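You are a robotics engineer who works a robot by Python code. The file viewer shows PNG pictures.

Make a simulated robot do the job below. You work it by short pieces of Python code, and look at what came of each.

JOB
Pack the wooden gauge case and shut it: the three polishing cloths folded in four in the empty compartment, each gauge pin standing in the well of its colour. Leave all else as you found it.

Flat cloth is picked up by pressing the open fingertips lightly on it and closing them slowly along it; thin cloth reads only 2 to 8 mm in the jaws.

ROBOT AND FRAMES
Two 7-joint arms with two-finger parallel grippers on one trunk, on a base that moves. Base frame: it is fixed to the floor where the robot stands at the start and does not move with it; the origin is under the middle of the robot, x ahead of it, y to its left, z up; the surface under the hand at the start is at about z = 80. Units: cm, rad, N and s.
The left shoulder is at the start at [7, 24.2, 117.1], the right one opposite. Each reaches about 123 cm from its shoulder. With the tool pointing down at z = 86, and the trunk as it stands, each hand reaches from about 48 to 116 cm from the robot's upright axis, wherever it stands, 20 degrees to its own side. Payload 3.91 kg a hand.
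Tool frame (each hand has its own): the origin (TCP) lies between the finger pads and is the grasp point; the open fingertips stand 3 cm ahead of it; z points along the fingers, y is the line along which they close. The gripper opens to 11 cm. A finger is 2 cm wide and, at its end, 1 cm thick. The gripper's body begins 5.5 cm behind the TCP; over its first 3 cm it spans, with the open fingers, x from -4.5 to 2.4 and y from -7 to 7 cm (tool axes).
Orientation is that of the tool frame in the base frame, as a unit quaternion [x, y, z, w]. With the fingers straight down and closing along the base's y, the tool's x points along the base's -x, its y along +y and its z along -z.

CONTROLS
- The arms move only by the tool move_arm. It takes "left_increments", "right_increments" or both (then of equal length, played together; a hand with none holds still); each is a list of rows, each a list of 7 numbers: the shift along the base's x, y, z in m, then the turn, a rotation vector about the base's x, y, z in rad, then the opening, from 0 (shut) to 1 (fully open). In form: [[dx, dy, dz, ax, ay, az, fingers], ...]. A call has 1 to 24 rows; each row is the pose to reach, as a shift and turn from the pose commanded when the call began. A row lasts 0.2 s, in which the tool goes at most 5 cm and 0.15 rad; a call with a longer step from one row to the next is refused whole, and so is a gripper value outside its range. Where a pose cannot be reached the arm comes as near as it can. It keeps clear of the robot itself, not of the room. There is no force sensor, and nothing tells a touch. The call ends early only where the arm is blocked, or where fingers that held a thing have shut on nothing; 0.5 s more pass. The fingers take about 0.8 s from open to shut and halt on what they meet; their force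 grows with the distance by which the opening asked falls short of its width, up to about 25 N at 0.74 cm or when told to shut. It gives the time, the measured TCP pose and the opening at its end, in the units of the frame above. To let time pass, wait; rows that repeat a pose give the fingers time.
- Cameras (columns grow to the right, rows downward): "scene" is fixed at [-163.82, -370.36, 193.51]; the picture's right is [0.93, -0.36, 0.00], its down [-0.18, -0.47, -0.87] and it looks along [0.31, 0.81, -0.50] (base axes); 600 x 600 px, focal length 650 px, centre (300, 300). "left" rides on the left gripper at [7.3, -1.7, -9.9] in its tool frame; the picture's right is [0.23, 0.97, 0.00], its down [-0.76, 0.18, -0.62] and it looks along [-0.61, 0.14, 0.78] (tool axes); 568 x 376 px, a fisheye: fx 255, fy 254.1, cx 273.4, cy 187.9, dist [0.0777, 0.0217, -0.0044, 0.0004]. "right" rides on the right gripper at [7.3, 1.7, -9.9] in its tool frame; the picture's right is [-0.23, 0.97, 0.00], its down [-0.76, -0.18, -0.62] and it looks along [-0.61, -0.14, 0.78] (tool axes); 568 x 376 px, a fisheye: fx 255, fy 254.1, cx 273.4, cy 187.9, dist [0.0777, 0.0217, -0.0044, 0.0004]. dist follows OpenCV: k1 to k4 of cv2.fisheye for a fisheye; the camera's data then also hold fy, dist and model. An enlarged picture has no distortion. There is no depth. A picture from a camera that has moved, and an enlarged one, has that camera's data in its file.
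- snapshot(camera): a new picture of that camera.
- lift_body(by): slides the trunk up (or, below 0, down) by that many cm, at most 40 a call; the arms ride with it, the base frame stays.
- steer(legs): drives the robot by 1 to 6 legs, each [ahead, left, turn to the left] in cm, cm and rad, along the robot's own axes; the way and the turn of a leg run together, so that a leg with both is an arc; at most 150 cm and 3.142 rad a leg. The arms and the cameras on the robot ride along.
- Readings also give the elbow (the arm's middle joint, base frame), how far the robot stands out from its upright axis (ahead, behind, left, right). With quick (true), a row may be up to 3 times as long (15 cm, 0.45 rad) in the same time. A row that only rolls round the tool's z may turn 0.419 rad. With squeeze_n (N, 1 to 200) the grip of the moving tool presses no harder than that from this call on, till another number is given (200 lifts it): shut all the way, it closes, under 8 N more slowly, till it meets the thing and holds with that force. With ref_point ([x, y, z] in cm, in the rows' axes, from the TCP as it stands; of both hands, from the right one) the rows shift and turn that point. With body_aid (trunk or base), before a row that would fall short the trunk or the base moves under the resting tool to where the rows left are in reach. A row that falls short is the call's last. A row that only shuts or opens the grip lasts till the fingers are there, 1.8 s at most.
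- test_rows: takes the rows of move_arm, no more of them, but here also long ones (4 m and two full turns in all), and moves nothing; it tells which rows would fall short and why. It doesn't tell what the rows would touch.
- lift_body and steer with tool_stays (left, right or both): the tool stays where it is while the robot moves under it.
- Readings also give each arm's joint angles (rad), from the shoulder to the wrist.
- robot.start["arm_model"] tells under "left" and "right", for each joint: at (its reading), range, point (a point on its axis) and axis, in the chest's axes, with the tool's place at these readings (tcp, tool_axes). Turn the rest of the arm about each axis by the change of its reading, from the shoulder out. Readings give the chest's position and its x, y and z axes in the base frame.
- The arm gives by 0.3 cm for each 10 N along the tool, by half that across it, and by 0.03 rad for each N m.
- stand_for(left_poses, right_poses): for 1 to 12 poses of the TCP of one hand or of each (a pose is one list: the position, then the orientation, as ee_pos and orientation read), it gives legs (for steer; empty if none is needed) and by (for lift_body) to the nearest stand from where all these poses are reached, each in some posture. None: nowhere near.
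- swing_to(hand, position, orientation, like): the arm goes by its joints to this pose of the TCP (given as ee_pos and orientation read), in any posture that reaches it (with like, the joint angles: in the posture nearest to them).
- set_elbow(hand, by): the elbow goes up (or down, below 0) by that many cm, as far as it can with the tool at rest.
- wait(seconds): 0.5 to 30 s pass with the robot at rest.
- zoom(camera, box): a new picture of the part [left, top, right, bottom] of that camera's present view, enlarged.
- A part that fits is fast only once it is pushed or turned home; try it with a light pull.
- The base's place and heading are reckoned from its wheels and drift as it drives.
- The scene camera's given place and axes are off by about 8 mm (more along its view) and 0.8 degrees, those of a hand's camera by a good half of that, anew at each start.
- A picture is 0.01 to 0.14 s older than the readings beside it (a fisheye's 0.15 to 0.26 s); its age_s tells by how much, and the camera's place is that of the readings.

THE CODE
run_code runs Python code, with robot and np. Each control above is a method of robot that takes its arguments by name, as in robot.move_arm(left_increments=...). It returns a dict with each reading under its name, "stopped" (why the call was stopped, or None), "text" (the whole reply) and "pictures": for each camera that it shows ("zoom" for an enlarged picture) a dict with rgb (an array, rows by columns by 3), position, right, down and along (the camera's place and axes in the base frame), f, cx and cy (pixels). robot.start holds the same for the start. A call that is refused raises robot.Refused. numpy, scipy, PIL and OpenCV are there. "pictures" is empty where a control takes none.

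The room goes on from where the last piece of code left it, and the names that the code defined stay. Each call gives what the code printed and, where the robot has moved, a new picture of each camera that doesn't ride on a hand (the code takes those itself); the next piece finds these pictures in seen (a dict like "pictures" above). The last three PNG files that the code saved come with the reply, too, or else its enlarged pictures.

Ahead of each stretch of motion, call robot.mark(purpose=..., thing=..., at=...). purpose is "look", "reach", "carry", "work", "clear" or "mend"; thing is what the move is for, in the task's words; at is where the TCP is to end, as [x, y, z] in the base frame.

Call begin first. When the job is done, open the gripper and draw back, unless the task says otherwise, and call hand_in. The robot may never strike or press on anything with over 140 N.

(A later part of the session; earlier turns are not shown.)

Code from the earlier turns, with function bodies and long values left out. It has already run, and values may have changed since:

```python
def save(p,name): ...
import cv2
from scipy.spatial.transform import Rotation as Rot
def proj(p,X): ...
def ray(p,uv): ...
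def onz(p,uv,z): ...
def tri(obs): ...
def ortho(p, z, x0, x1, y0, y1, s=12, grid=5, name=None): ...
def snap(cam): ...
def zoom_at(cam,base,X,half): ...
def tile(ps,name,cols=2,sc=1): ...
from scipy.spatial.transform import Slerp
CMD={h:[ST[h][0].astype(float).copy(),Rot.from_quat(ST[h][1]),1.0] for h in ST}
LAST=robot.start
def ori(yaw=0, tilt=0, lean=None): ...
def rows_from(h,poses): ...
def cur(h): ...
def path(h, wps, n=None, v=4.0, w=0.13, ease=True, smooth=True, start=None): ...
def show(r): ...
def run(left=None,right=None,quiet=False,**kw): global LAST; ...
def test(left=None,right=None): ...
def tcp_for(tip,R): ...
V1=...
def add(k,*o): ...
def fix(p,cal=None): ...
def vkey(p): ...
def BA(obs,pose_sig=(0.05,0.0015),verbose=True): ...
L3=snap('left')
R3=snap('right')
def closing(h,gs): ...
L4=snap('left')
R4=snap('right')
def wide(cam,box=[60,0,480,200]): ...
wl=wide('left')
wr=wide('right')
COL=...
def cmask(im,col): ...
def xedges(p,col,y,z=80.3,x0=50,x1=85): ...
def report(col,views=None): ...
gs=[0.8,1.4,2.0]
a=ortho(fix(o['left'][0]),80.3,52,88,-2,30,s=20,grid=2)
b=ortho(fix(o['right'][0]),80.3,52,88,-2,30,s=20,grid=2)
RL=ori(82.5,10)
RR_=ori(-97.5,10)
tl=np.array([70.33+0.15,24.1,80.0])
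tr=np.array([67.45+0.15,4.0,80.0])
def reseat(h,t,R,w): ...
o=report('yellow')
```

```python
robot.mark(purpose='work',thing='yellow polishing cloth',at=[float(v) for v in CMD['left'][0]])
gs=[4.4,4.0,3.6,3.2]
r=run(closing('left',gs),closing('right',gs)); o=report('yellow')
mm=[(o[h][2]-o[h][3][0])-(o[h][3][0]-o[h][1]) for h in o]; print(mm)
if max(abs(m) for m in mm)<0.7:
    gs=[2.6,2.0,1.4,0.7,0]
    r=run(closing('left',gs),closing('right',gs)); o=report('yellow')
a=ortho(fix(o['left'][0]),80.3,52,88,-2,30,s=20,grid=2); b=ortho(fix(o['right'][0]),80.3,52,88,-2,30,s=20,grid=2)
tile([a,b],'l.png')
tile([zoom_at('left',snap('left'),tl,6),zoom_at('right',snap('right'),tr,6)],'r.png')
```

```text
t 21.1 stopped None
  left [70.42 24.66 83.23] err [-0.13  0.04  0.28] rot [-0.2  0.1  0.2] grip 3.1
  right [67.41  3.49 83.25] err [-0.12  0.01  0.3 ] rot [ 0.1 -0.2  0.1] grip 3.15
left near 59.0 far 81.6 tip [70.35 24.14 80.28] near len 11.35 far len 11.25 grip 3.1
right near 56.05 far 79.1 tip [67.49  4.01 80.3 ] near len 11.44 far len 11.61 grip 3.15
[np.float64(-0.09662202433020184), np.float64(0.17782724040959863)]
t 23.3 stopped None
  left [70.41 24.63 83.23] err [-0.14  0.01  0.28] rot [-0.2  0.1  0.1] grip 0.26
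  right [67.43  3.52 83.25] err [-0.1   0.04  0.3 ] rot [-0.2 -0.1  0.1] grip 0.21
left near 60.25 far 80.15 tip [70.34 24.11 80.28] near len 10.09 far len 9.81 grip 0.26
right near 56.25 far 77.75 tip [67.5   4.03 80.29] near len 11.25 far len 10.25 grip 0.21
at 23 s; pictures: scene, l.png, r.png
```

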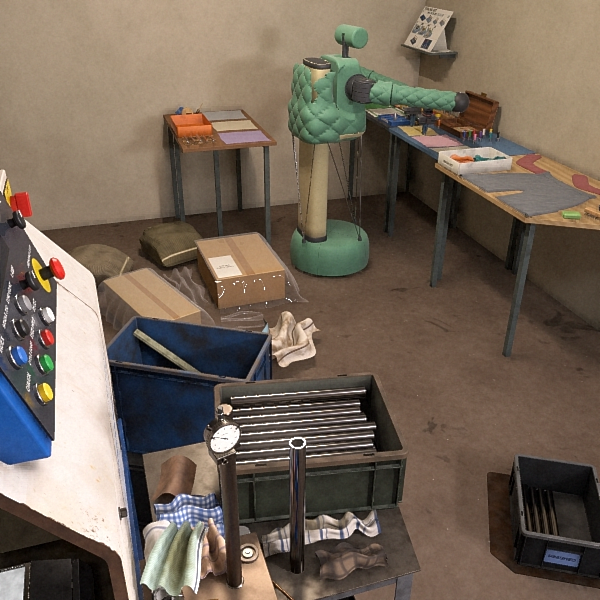

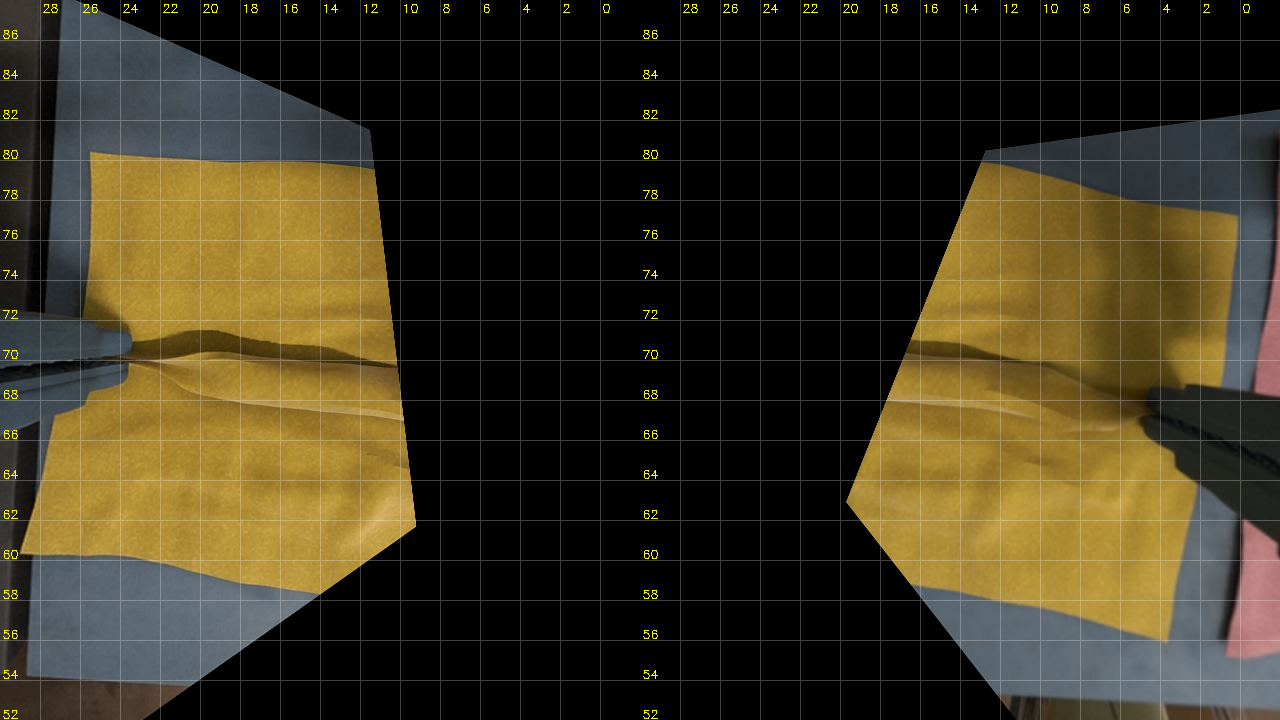

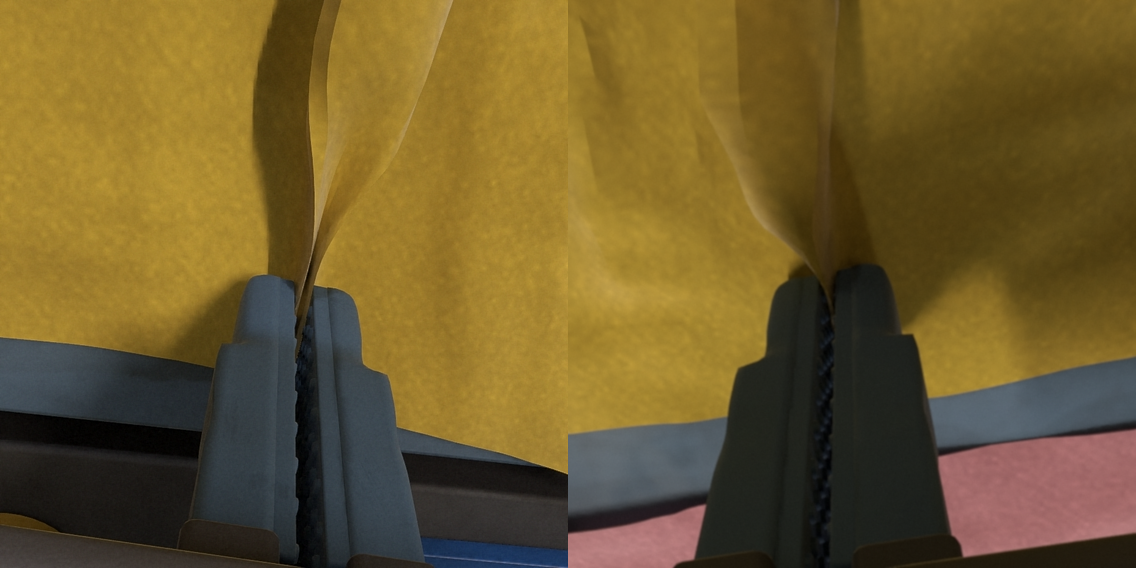

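```python
def pair(center,yaw,dist,z,lean=0,tilt=10):
    # both tips on a crease line; lean (deg) tips the hands' bodies toward the robot
    c=np.array([center[0],center[1],z],float); Rz=Rot.from_euler('z',yaw,degrees=True); u=Rz.apply([0,1,0])
    Ln=Rot.from_rotvec(-np.radians(lean)*u)
    A=Ln*ori(90+yaw,tilt); B=Ln*ori(-90+yaw,tilt)
    return (tcp_for(c+u*dist/2,A),A),(tcp_for(c-u*dist/2,B),B)
def pair_rows(seq,g):
    a=[];b=[]
    for s,gg in zip(seq,g if hasattr(g,'__len__') else [g]*len(seq)):
        (pa,A),(pb,B)=pair(*s); a.append((pa,A,gg)); b.append((pb,B,gg))
    return a,b
D=float(np.linalg.norm((tl-tr)[:2])); c0=(tl+tr)/2; yaw0=-np.degrees(np.arctan2(tl[0]-tr[0],tl[1]-tr[1])); print(D,c0,yaw0)
seq=[]
for u in [0.05,0.15,0.28,0.42,0.56,0.7,0.83,0.94,1.0]:
    seq.append(((c0[0]+3.0*u,c0[1]),yaw0+(-3-yaw0)*u,D,80+12.6*u))
a,b=pair_rows(seq,0)
robot.mark(purpose='work',thing='yellow polishing cloth',at=[float(v) for v in a[-1][0]])
r=run(a,b)
def sz(box,name='z.png'):
    p=robot.zoom(camera='scene',box=box)['pictures']['zoom']; save(p,name); return p
sz([385,85,465,160])
tile([snap('left'),snap('right'),wide('left'),wide('right')],'l.png')
```

```text
20.305280101490844 [69.04 14.05 80.  ] -8.154045428196053
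t 25.5 stopped None
  left [72.47 24.71 95.74] err [-0.13  0.    0.19] rot [ 0.   0.1 -0.1] grip 0.26
  right [71.35  3.45 95.75] err [-0.13  0.06  0.2 ] rot [-0.   0.3  0.1] grip 0.21
at 26 s; pictures: scene, z.png, l.png
```

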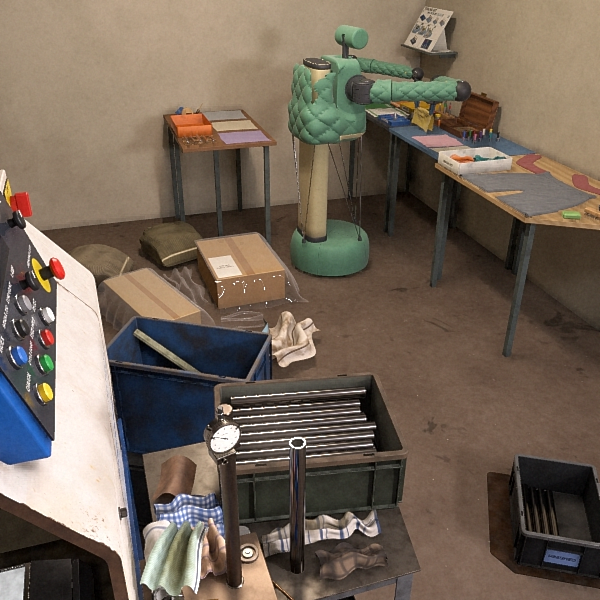

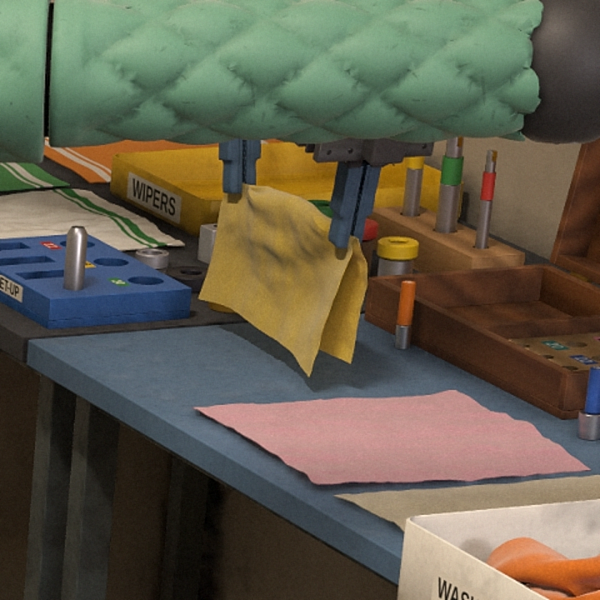

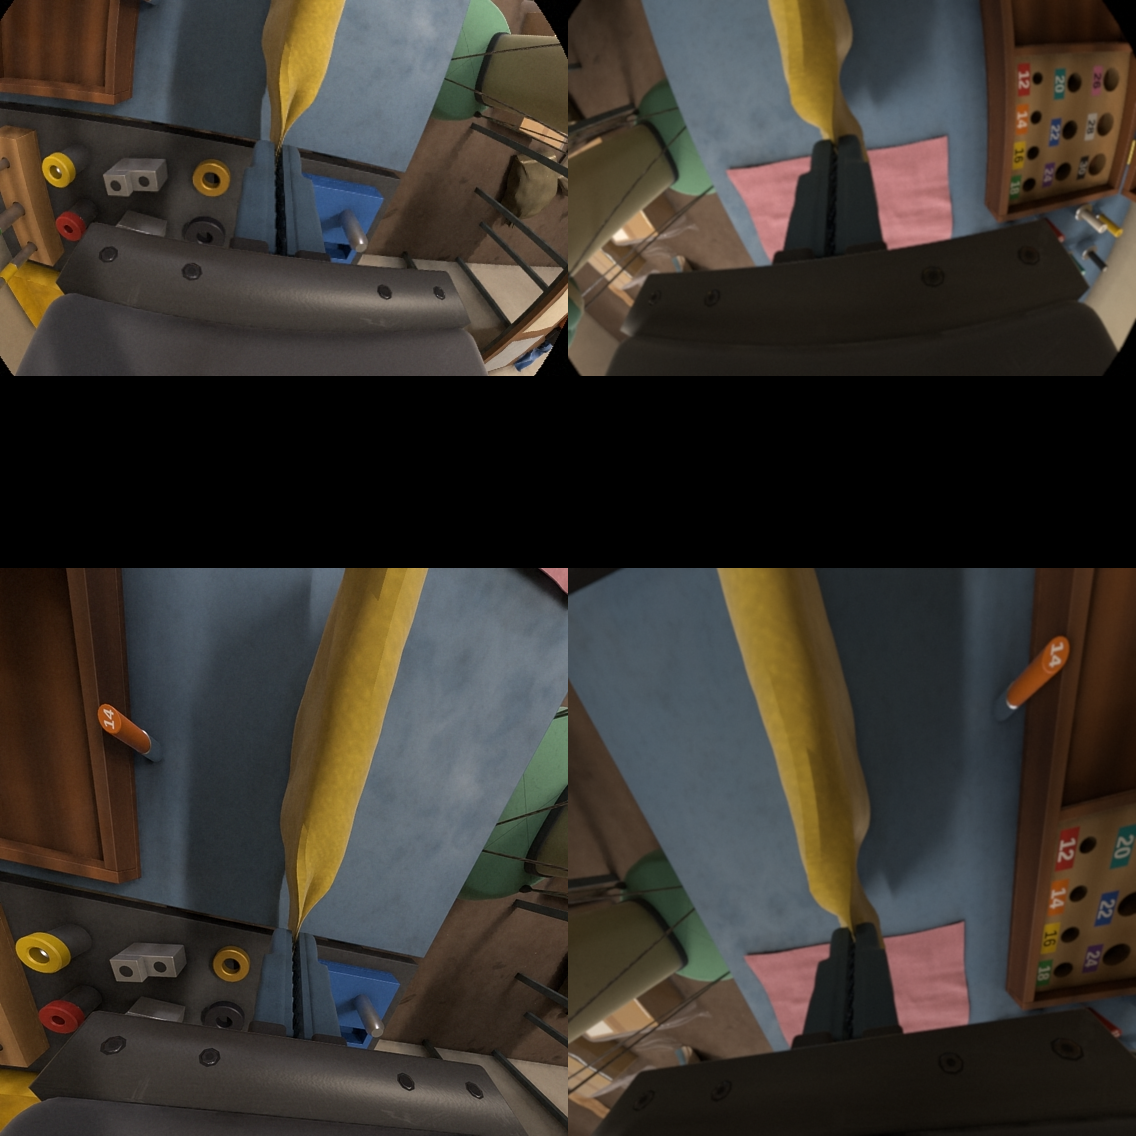

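```python
R5=snap('right'); L5=snap('left')
V5={'right':[zoom_at('right',R5,X,h) for X,h in [((94,-2,83),8),((85,14,85),5)]],'left':[zoom_at('left',L5,X,h) for X,h in [((85,14,85),5),((95,20,84),10)]]}
LAY=[(-0.3,11.7,0),(-1.3,10.6,1),(-3.0,9.7,4),(-5.0,8.7,7),(-7.0,7.4,11),(-8.8,5.8,15),(-10.3,4.1,19),(-11.3,2.6,22),(-11.9,1.7,24),(-12.1,1.45,25)]
cx,cy=c0[0]+3,c0[1]
def lay_seq(cx,cy,D,yaw=-3):
    d=Rot.from_euler('z',yaw,degrees=True).apply([1,0,0])
    return [((cx+dx*d[0],cy+dx*d[1]),yaw,D,80+z,ln) for dx,z,ln in LAY]
a,b=pair_rows(lay_seq(cx,cy-0.3,D),0)
test(a,b)
robot.mark(purpose='work',thing='yellow polishing cloth',at=[float(v) for v in a[-1][0]])
r=run(a,b)
sz([385,100,455,155])
tile([snap('left'),snap('right'),wide('left'),wide('right')],'l.png')
tile(V5['right']+V5['left'],'r.png')
```

```text
every row is in reach
t 28.6 stopped None
  left [59.1  25.1  84.25] err [-0.17 -0.01  0.12] rot [-0.2  0.1  0. ] grip 0.26
  right [57.99  3.79 84.3 ] err [-0.16  0.    0.17] rot [ 0.1 -0.   0.1] grip 0.21
at 29 s; pictures: scene, z.png, l.png, r.png
```

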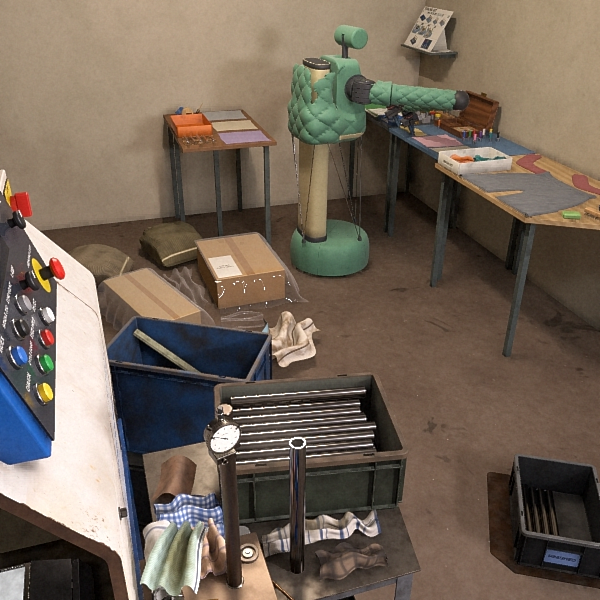

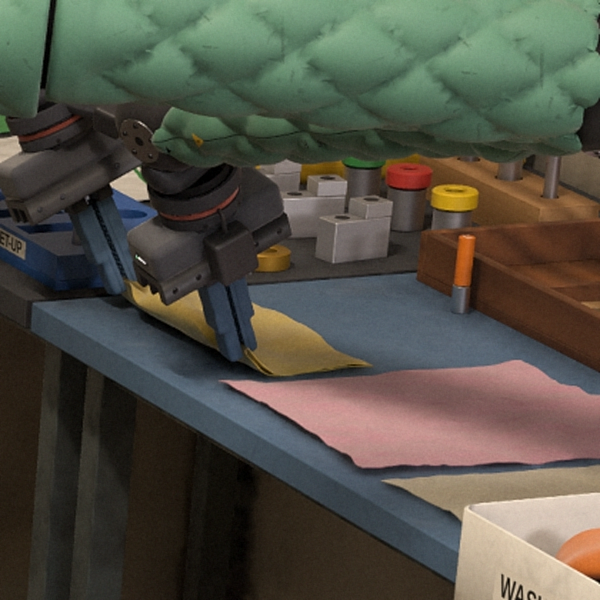

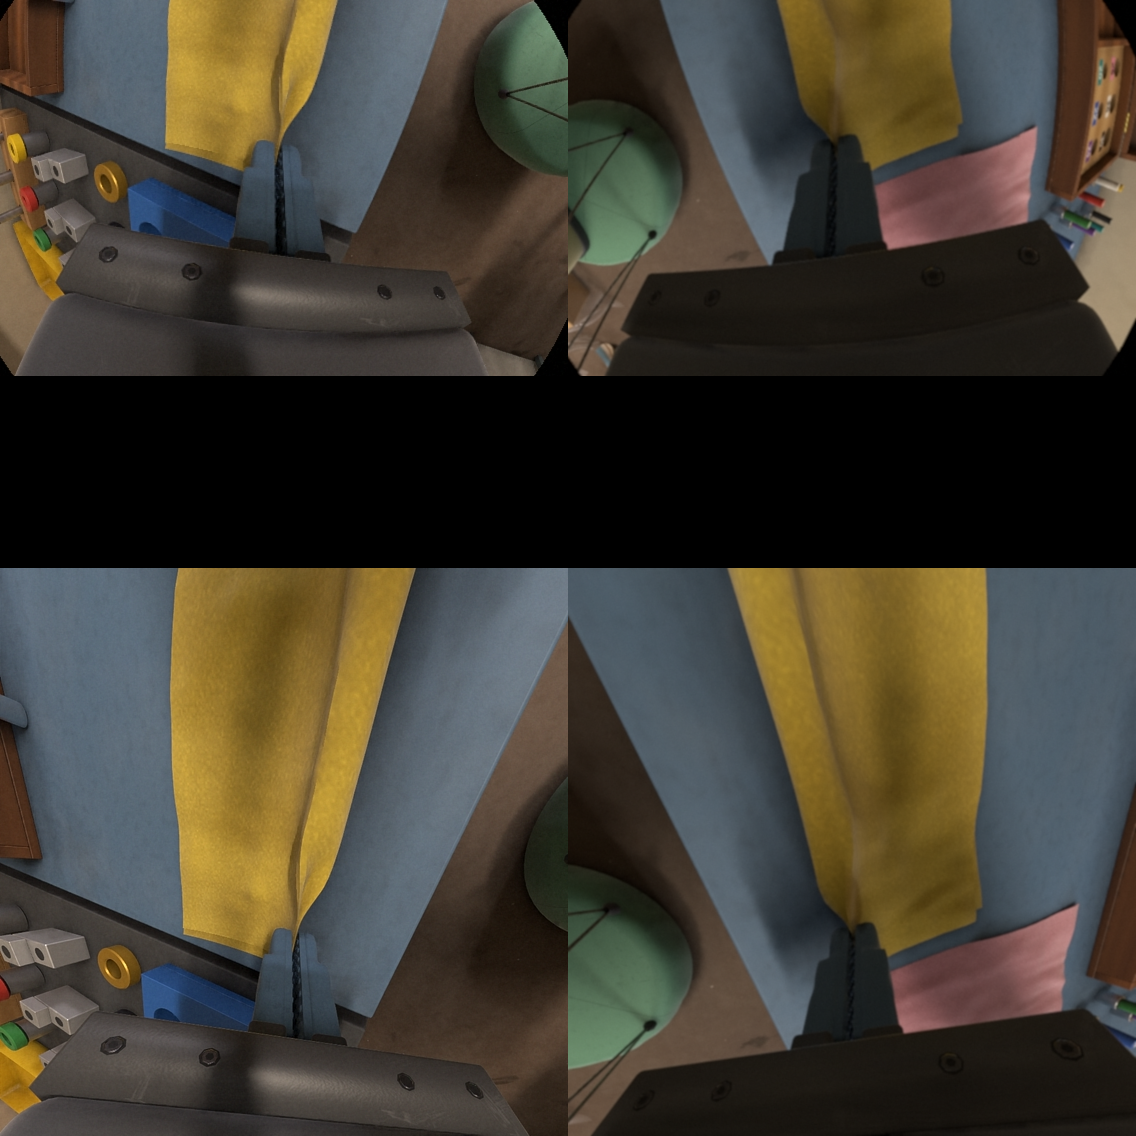

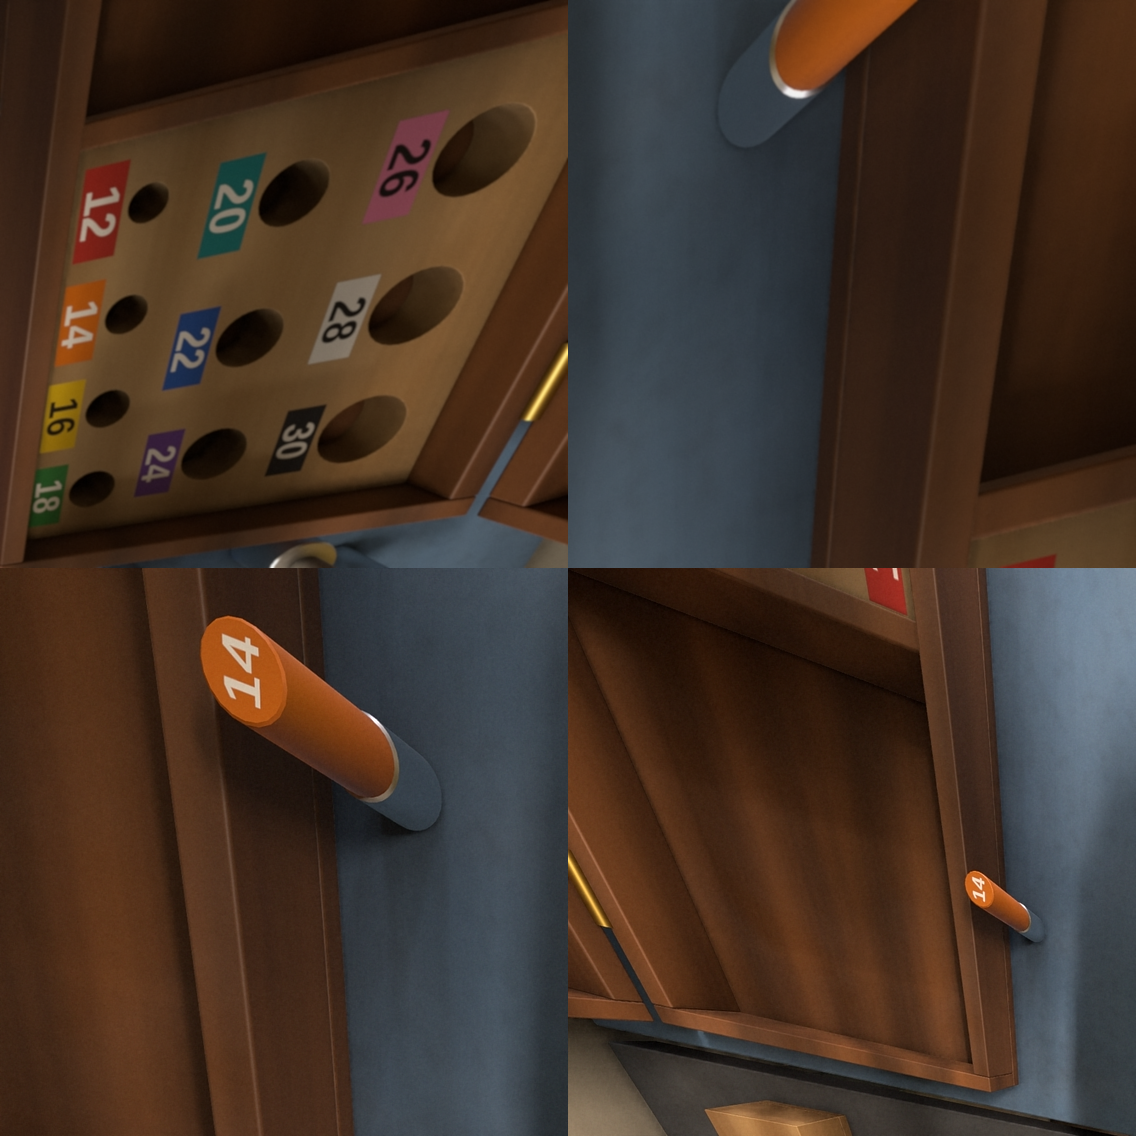

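```python
def release_rows(h,w=3.0):
    p,R,g=cur(h); zt=R.as_matrix()[:,2]
    return [(p,R,1.2),(p-zt*0.6,R,2.4),(p-zt*2.2,R,w),(p-zt*4.5,R,w+0.5)]
ra,rb=release_rows('left'),release_rows('right')
robot.mark(purpose='clear',thing='yellow polishing cloth',at=[float(v) for v in ra[-1][0]])
r=run(ra,rb,quiet=True)
(pa,A),(pb,B)=pair((67.45,-12.7),-5.3,20.0,85.5)
(ma,MA),(mb,MB)=pair((62,2),-4,20.2,88.5,12)
robot.mark(purpose='reach',thing='pink polishing cloth',at=[float(v) for v in pa])
r=run(path('left',[(ma,MA,5),(pa,A,6.5)],n=10),path('right',[(mb,MB,5),(pb,B,6.5)],n=10))
o=report('pink')
a=ortho(fix(o['left'][0]),80.4,50,88,-28,30,s=15,grid=2); b=ortho(fix(o['right'][0]),80.4,50,88,-40,0,s=15,grid=2)
tile([a,b],'l.png'); sz([385,100,465,160])
```

```text
t 34.8 stopped None
  left [68.31 -2.12 88.57] err [-0.11  0.1   0.12] rot [ 0.3  0.1 -0.1] grip 6.61
  right [ 66.34 -23.11  88.66] err [-0.14  0.07  0.21] rot [0.2 0.1 0.2] grip 6.61
left near 55.8 far 81.25 tip [68.26 -2.62 85.61] near len 12.46 far len 12.99 grip 6.61
right near 53.5 far 79.55 tip [ 66.38 -22.58  85.71] near len 12.88 far len 13.17 grip 6.61
at 35 s; pictures: scene, l.png, z.png
```

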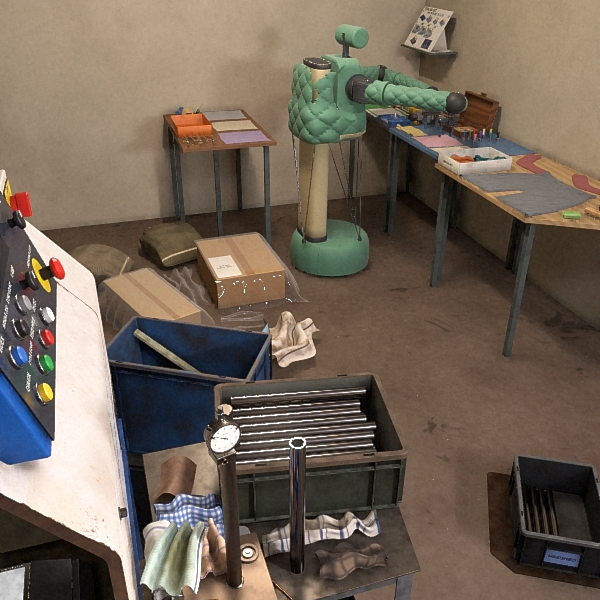

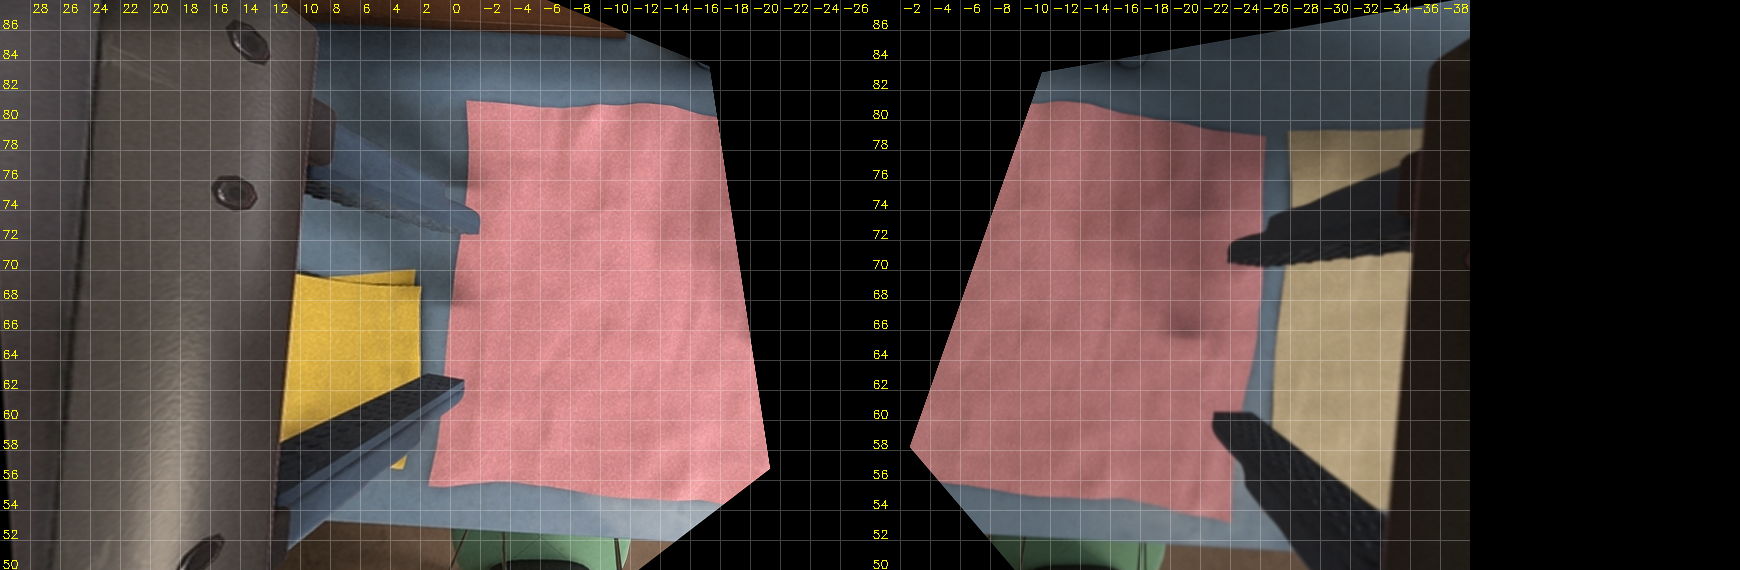

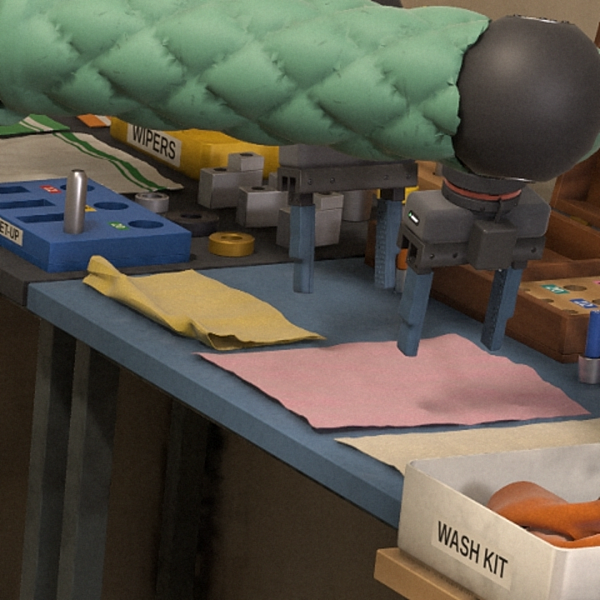

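```python
sz([390,120,430,145])
L6=snap('left'); R6=snap('right')
V6={'left':[zoom_at('left',L6,X,h) for X,h in [((92,-2,83),7)]],'right':[zoom_at('right',R6,X,h) for X,h in [((86,-20,84),8),((96,-22,84),7)]]}
tile(V6['left']+V6['right'],'r.png',cols=3)
def descend(h,t,R,w,n=6):
    p,R0,g=cur(h); e=tcp_for(t,R); up=np.array([0,0,1.0]); S=Slerp([0,1],Rot.concatenate([R0,R]))
    hh=p[2]-e[2]; out=[]
    for u,k in zip([0.3,0.7,0.95,1,1],[0.78,0.45,0.2,0.07,0]):
        q=p+(e-p)*u; q[2]=e[2]+hh*k; out.append((q,S(u),g+(w-g)*u))
    return out
tl=np.array([68.52+0.13,-2.8,79.88]); tr=np.array([66.5+0.13,-22.65,79.9])
robot.mark(purpose='reach',thing='pink polishing cloth',at=[float(v) for v in tcp_for(tl,A)])
r=run(descend('left',tl,A,6.5),descend('right',tr,B,6.5)); o=report('pink')
robot.mark(purpose='work',thing='pink polishing cloth',at=[float(v) for v in CMD['left'][0]])
gs=[6.1,5.7,5.3,4.9]
r=run(closing('left',gs),closing('right',gs)); o=report('pink')
tile([o['left'][0],o['right'][0]],'l.png')
```

```text
t 36.5 stopped None
  left [68.56 -2.19 83.22] err [-0.14  0.09  0.39] rot [ 0.1 -0.1 -0.1] grip 6.3
  right [ 66.48 -23.07  83.24] err [-0.1   0.1   0.39] rot [-0.1 -0.   0.2] grip 6.34
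left near 55.8 far 81.25 tip [68.52 -2.7  80.26] near len 12.72 far len 12.73 grip 6.3
right near 53.4 far 79.6 tip [ 66.53 -22.56  80.28] near len 13.13 far len 13.07 grip 6.34
t 38.5 stopped None
  left [68.56 -2.2  83.22] err [-0.14  0.08  0.39] rot [ 0.2 -0.1  0. ] grip 4.83
  right [ 66.49 -23.03  83.25] err [-0.09  0.14  0.4 ] rot [-0.   0.1 -0.1] grip 4.77
left near 56.5 far 80.45 tip [68.52 -2.71 80.26] near len 12.02 far len 11.93 grip 4.83
right near 54.2 far 78.8 tip [ 66.54 -22.51  80.3 ] near len 12.34 far len 12.26 grip 4.77
at 38 s; pictures: scene, z.png, r.png, l.png
```

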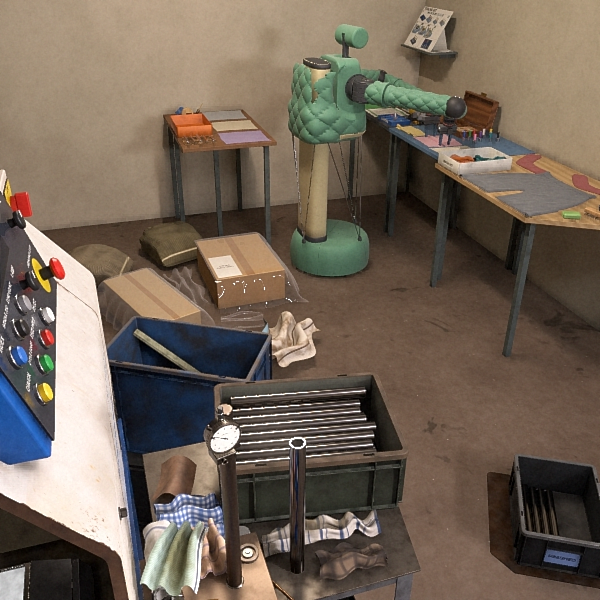

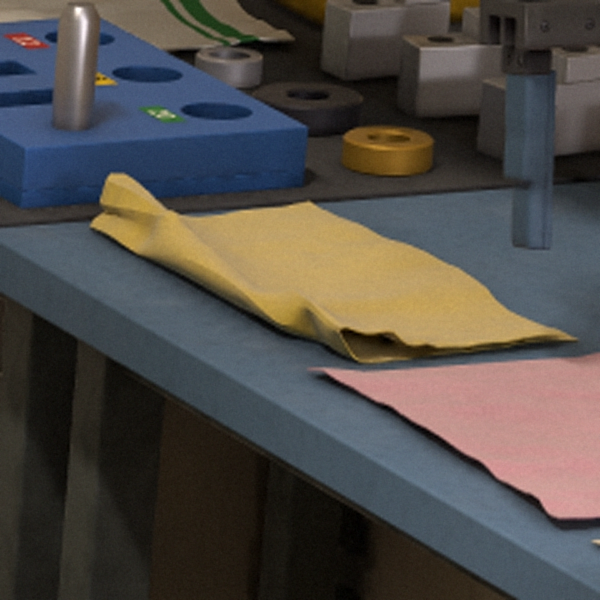

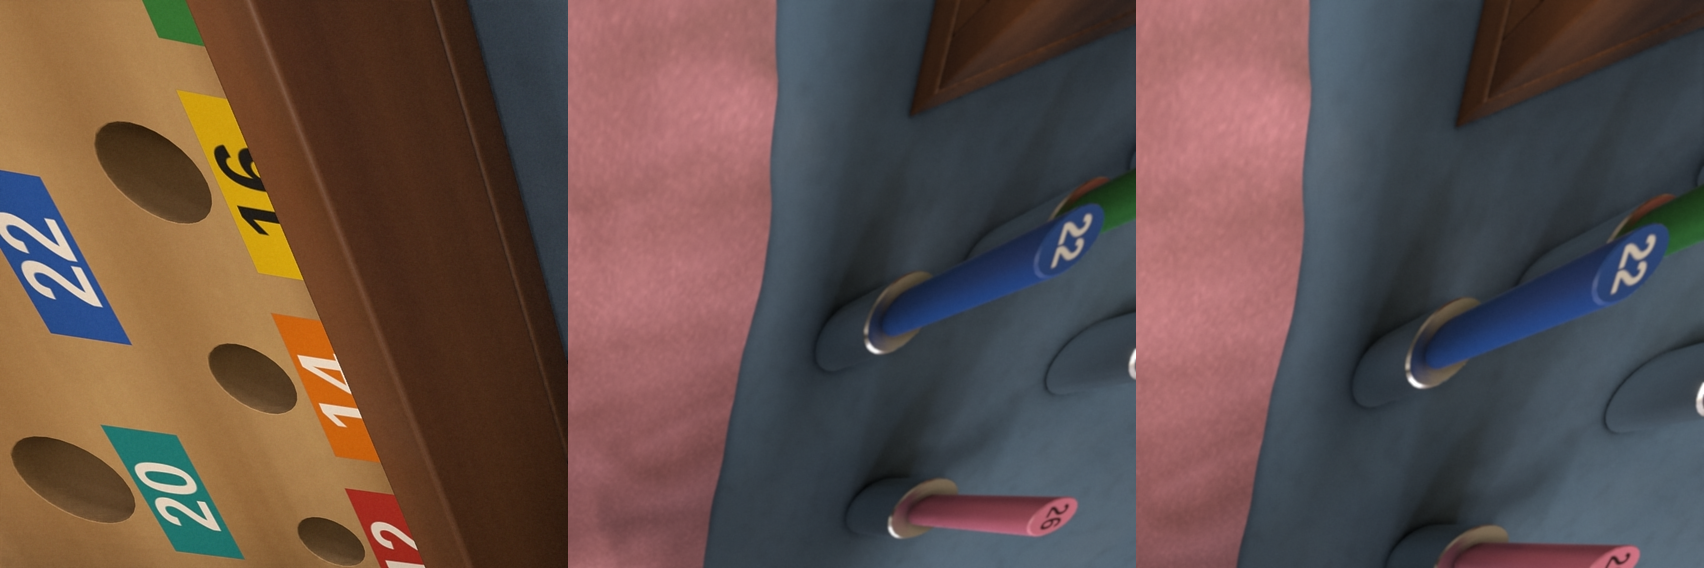

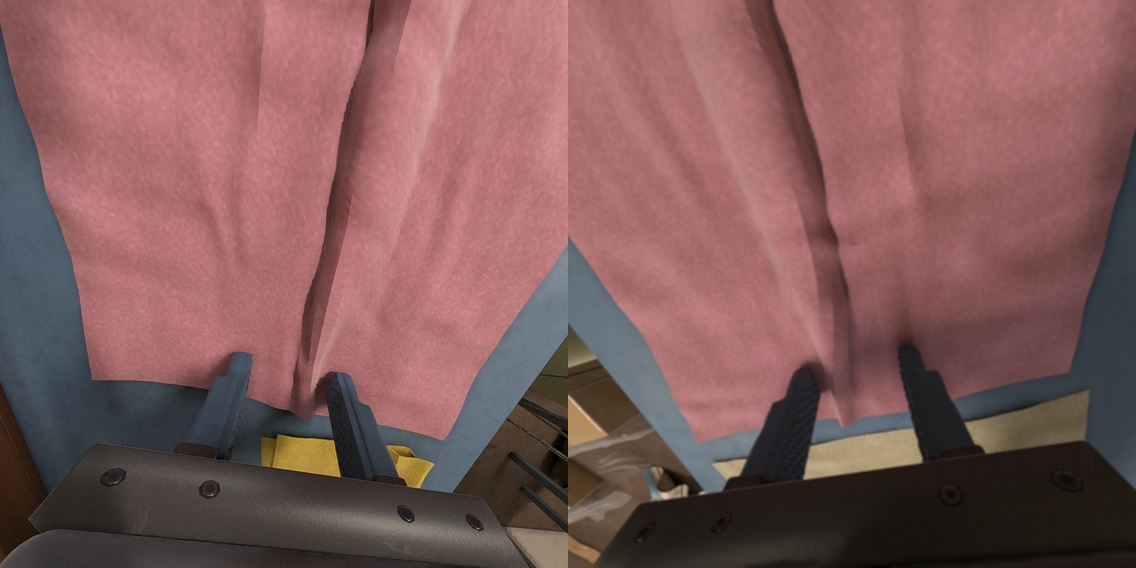

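```python
gs=[4.45,4.0,3.55,3.1,2.65,2.2,1.75,1.3,0.7,0]
r=run(closing('left',gs),closing('right',gs)); o=report('pink')
tile([o['left'][0],o['right'][0]],'l.png')
```

```text
t 41.5 stopped None
  left [68.58 -2.2  83.23] err [-0.12  0.08  0.4 ] rot [ 0.1 -0.1  0. ] grip 0.22
  right [ 66.5  -23.06  83.25] err [-0.08  0.11  0.4 ] rot [ 0.2 -0.  -0.2] grip 0.26
left near 58.6 far 78.8 tip [68.54 -2.71 80.27] near len 9.94 far len 10.26 grip 0.22
right near 56.3 far 75.8 tip [ 66.55 -22.53  80.3 ] near len 10.25 far len 9.25 grip 0.26
at 42 s; pictures: scene, l.png
```

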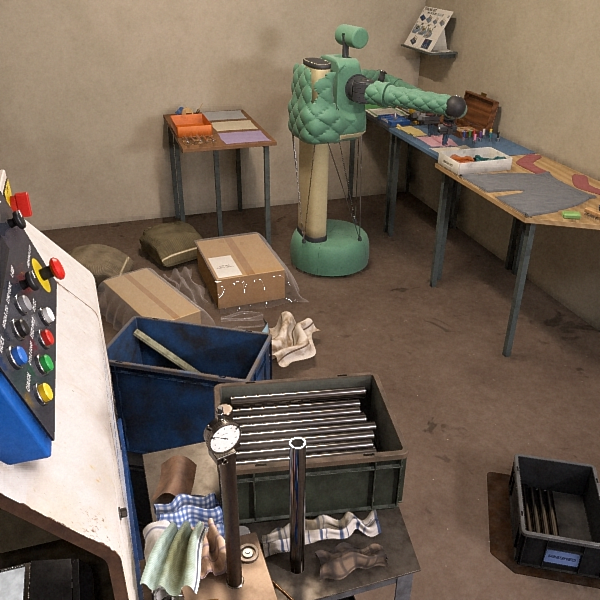

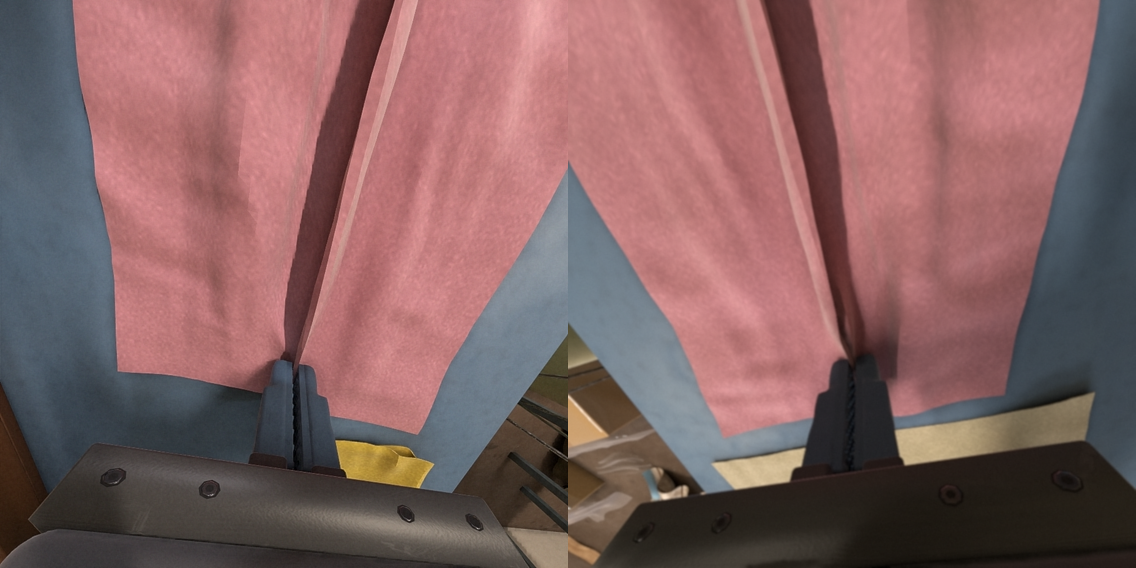

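```python
def lift_pair(tl,tr,dx=3.0,H=12.4,yaw1=-3,dy=0):
    D=float(np.linalg.norm((tl-tr)[:2])); c0=(tl+tr)/2; yaw0=-np.degrees(np.arctan2(tl[0]-tr[0],tl[1]-tr[1]))
    seq=[((c0[0]+dx*u,c0[1]+dy*u),yaw0+(yaw1-yaw0)*u,D,80+H*u) for u in [0.05,0.15,0.28,0.42,0.56,0.7,0.83,0.94,1.0]]
    return pair_rows(seq,0),D,(c0[0]+dx,c0[1]+dy)
wl=o['left'][0]; wr=o['right'][0]
tile([zoom_at('left',snap('left'),tl+[0,-2,0],5),zoom_at('right',snap('right'),tr+[0,2,0],5)],'r.png')
(a,b),D,cc=lift_pair(tl,tr,dx=4.0)
robot.mark(purpose='work',thing='pink polishing cloth',at=[float(v) for v in a[-1][0]])
r=run(a,b)
sz([410,105,465,155])
tile([wide('left'),wide('right')],'l.png')
```

```text
t 43.9 stopped None
  left [72.09 -2.19 95.54] err [-0.1   0.05  0.19] rot [ 0.1  0.  -0.3] grip 0.21
  right [ 70.94 -23.1   95.5 ] err [-0.15  0.11  0.15] rot [ 0.1  0.  -0.3] grip 0.26
at 45 s; pictures: scene, r.png, z.png, l.png
```

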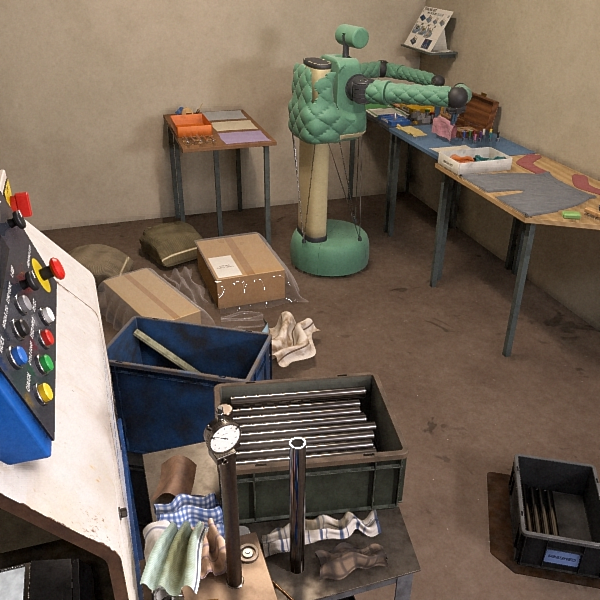

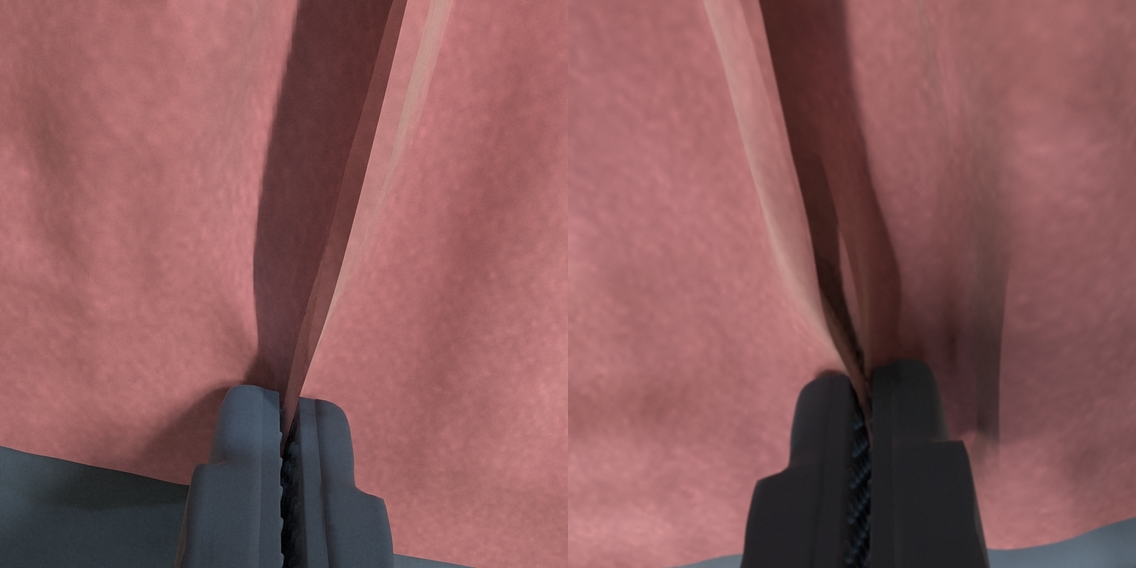

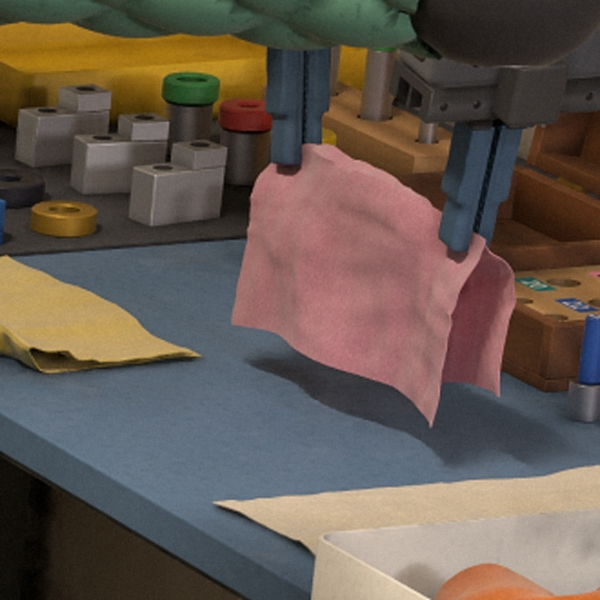

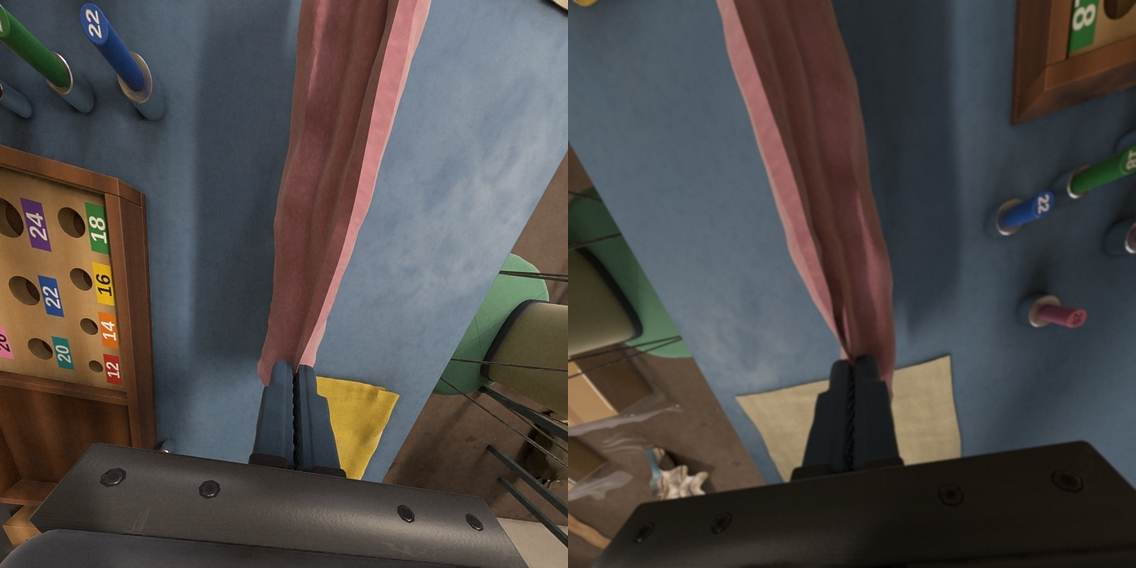

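```python
R7=snap('right'); L7=snap('left')
V7={'left':[zoom_at('left',L7,X,h) for X,h in [((93,-3,83),8),((90,-15,85),7)]],'right':[zoom_at('right',R7,X,h) for X,h in [((87,-21,85),7),((97,-22,85),7)]]}
tile(V7['left']+V7['right'],'r.png')
LAY=[(-0.3,11.6,0),(-1.3,10.5,2),(-3.0,9.6,6),(-5.0,8.6,11),(-7.0,7.3,17),(-8.8,5.8,23),(-10.3,4.2,29),(-11.3,2.8,34),(-11.9,1.9,37),(-12.1,1.6,38)]
a,b=pair_rows(lay_seq(cc[0],cc[1],D),0)
t=test(a,b)
if 'every row' in t['text']:
    robot.mark(purpose='work',thing='pink polishing cloth',at=[float(v) for v in a[-1][0]])
    r=run(a,b)
    sz([400,115,455,160])
    tile([wide('left'),wide('right')],'l.png')
```

```text
every row is in reach
t 48.4 stopped None
  left [58.16 -1.42 84.07] err [-0.13  0.09  0.14] rot [-0.1  0.1 -0. ] grip 0.21
  right [ 57.06 -22.39  84.08] err [-0.13  0.09  0.15] rot [ 0.1  0.1 -0.2] grip 0.26
at 48 s; pictures: scene, r.png, z.png, l.png
```

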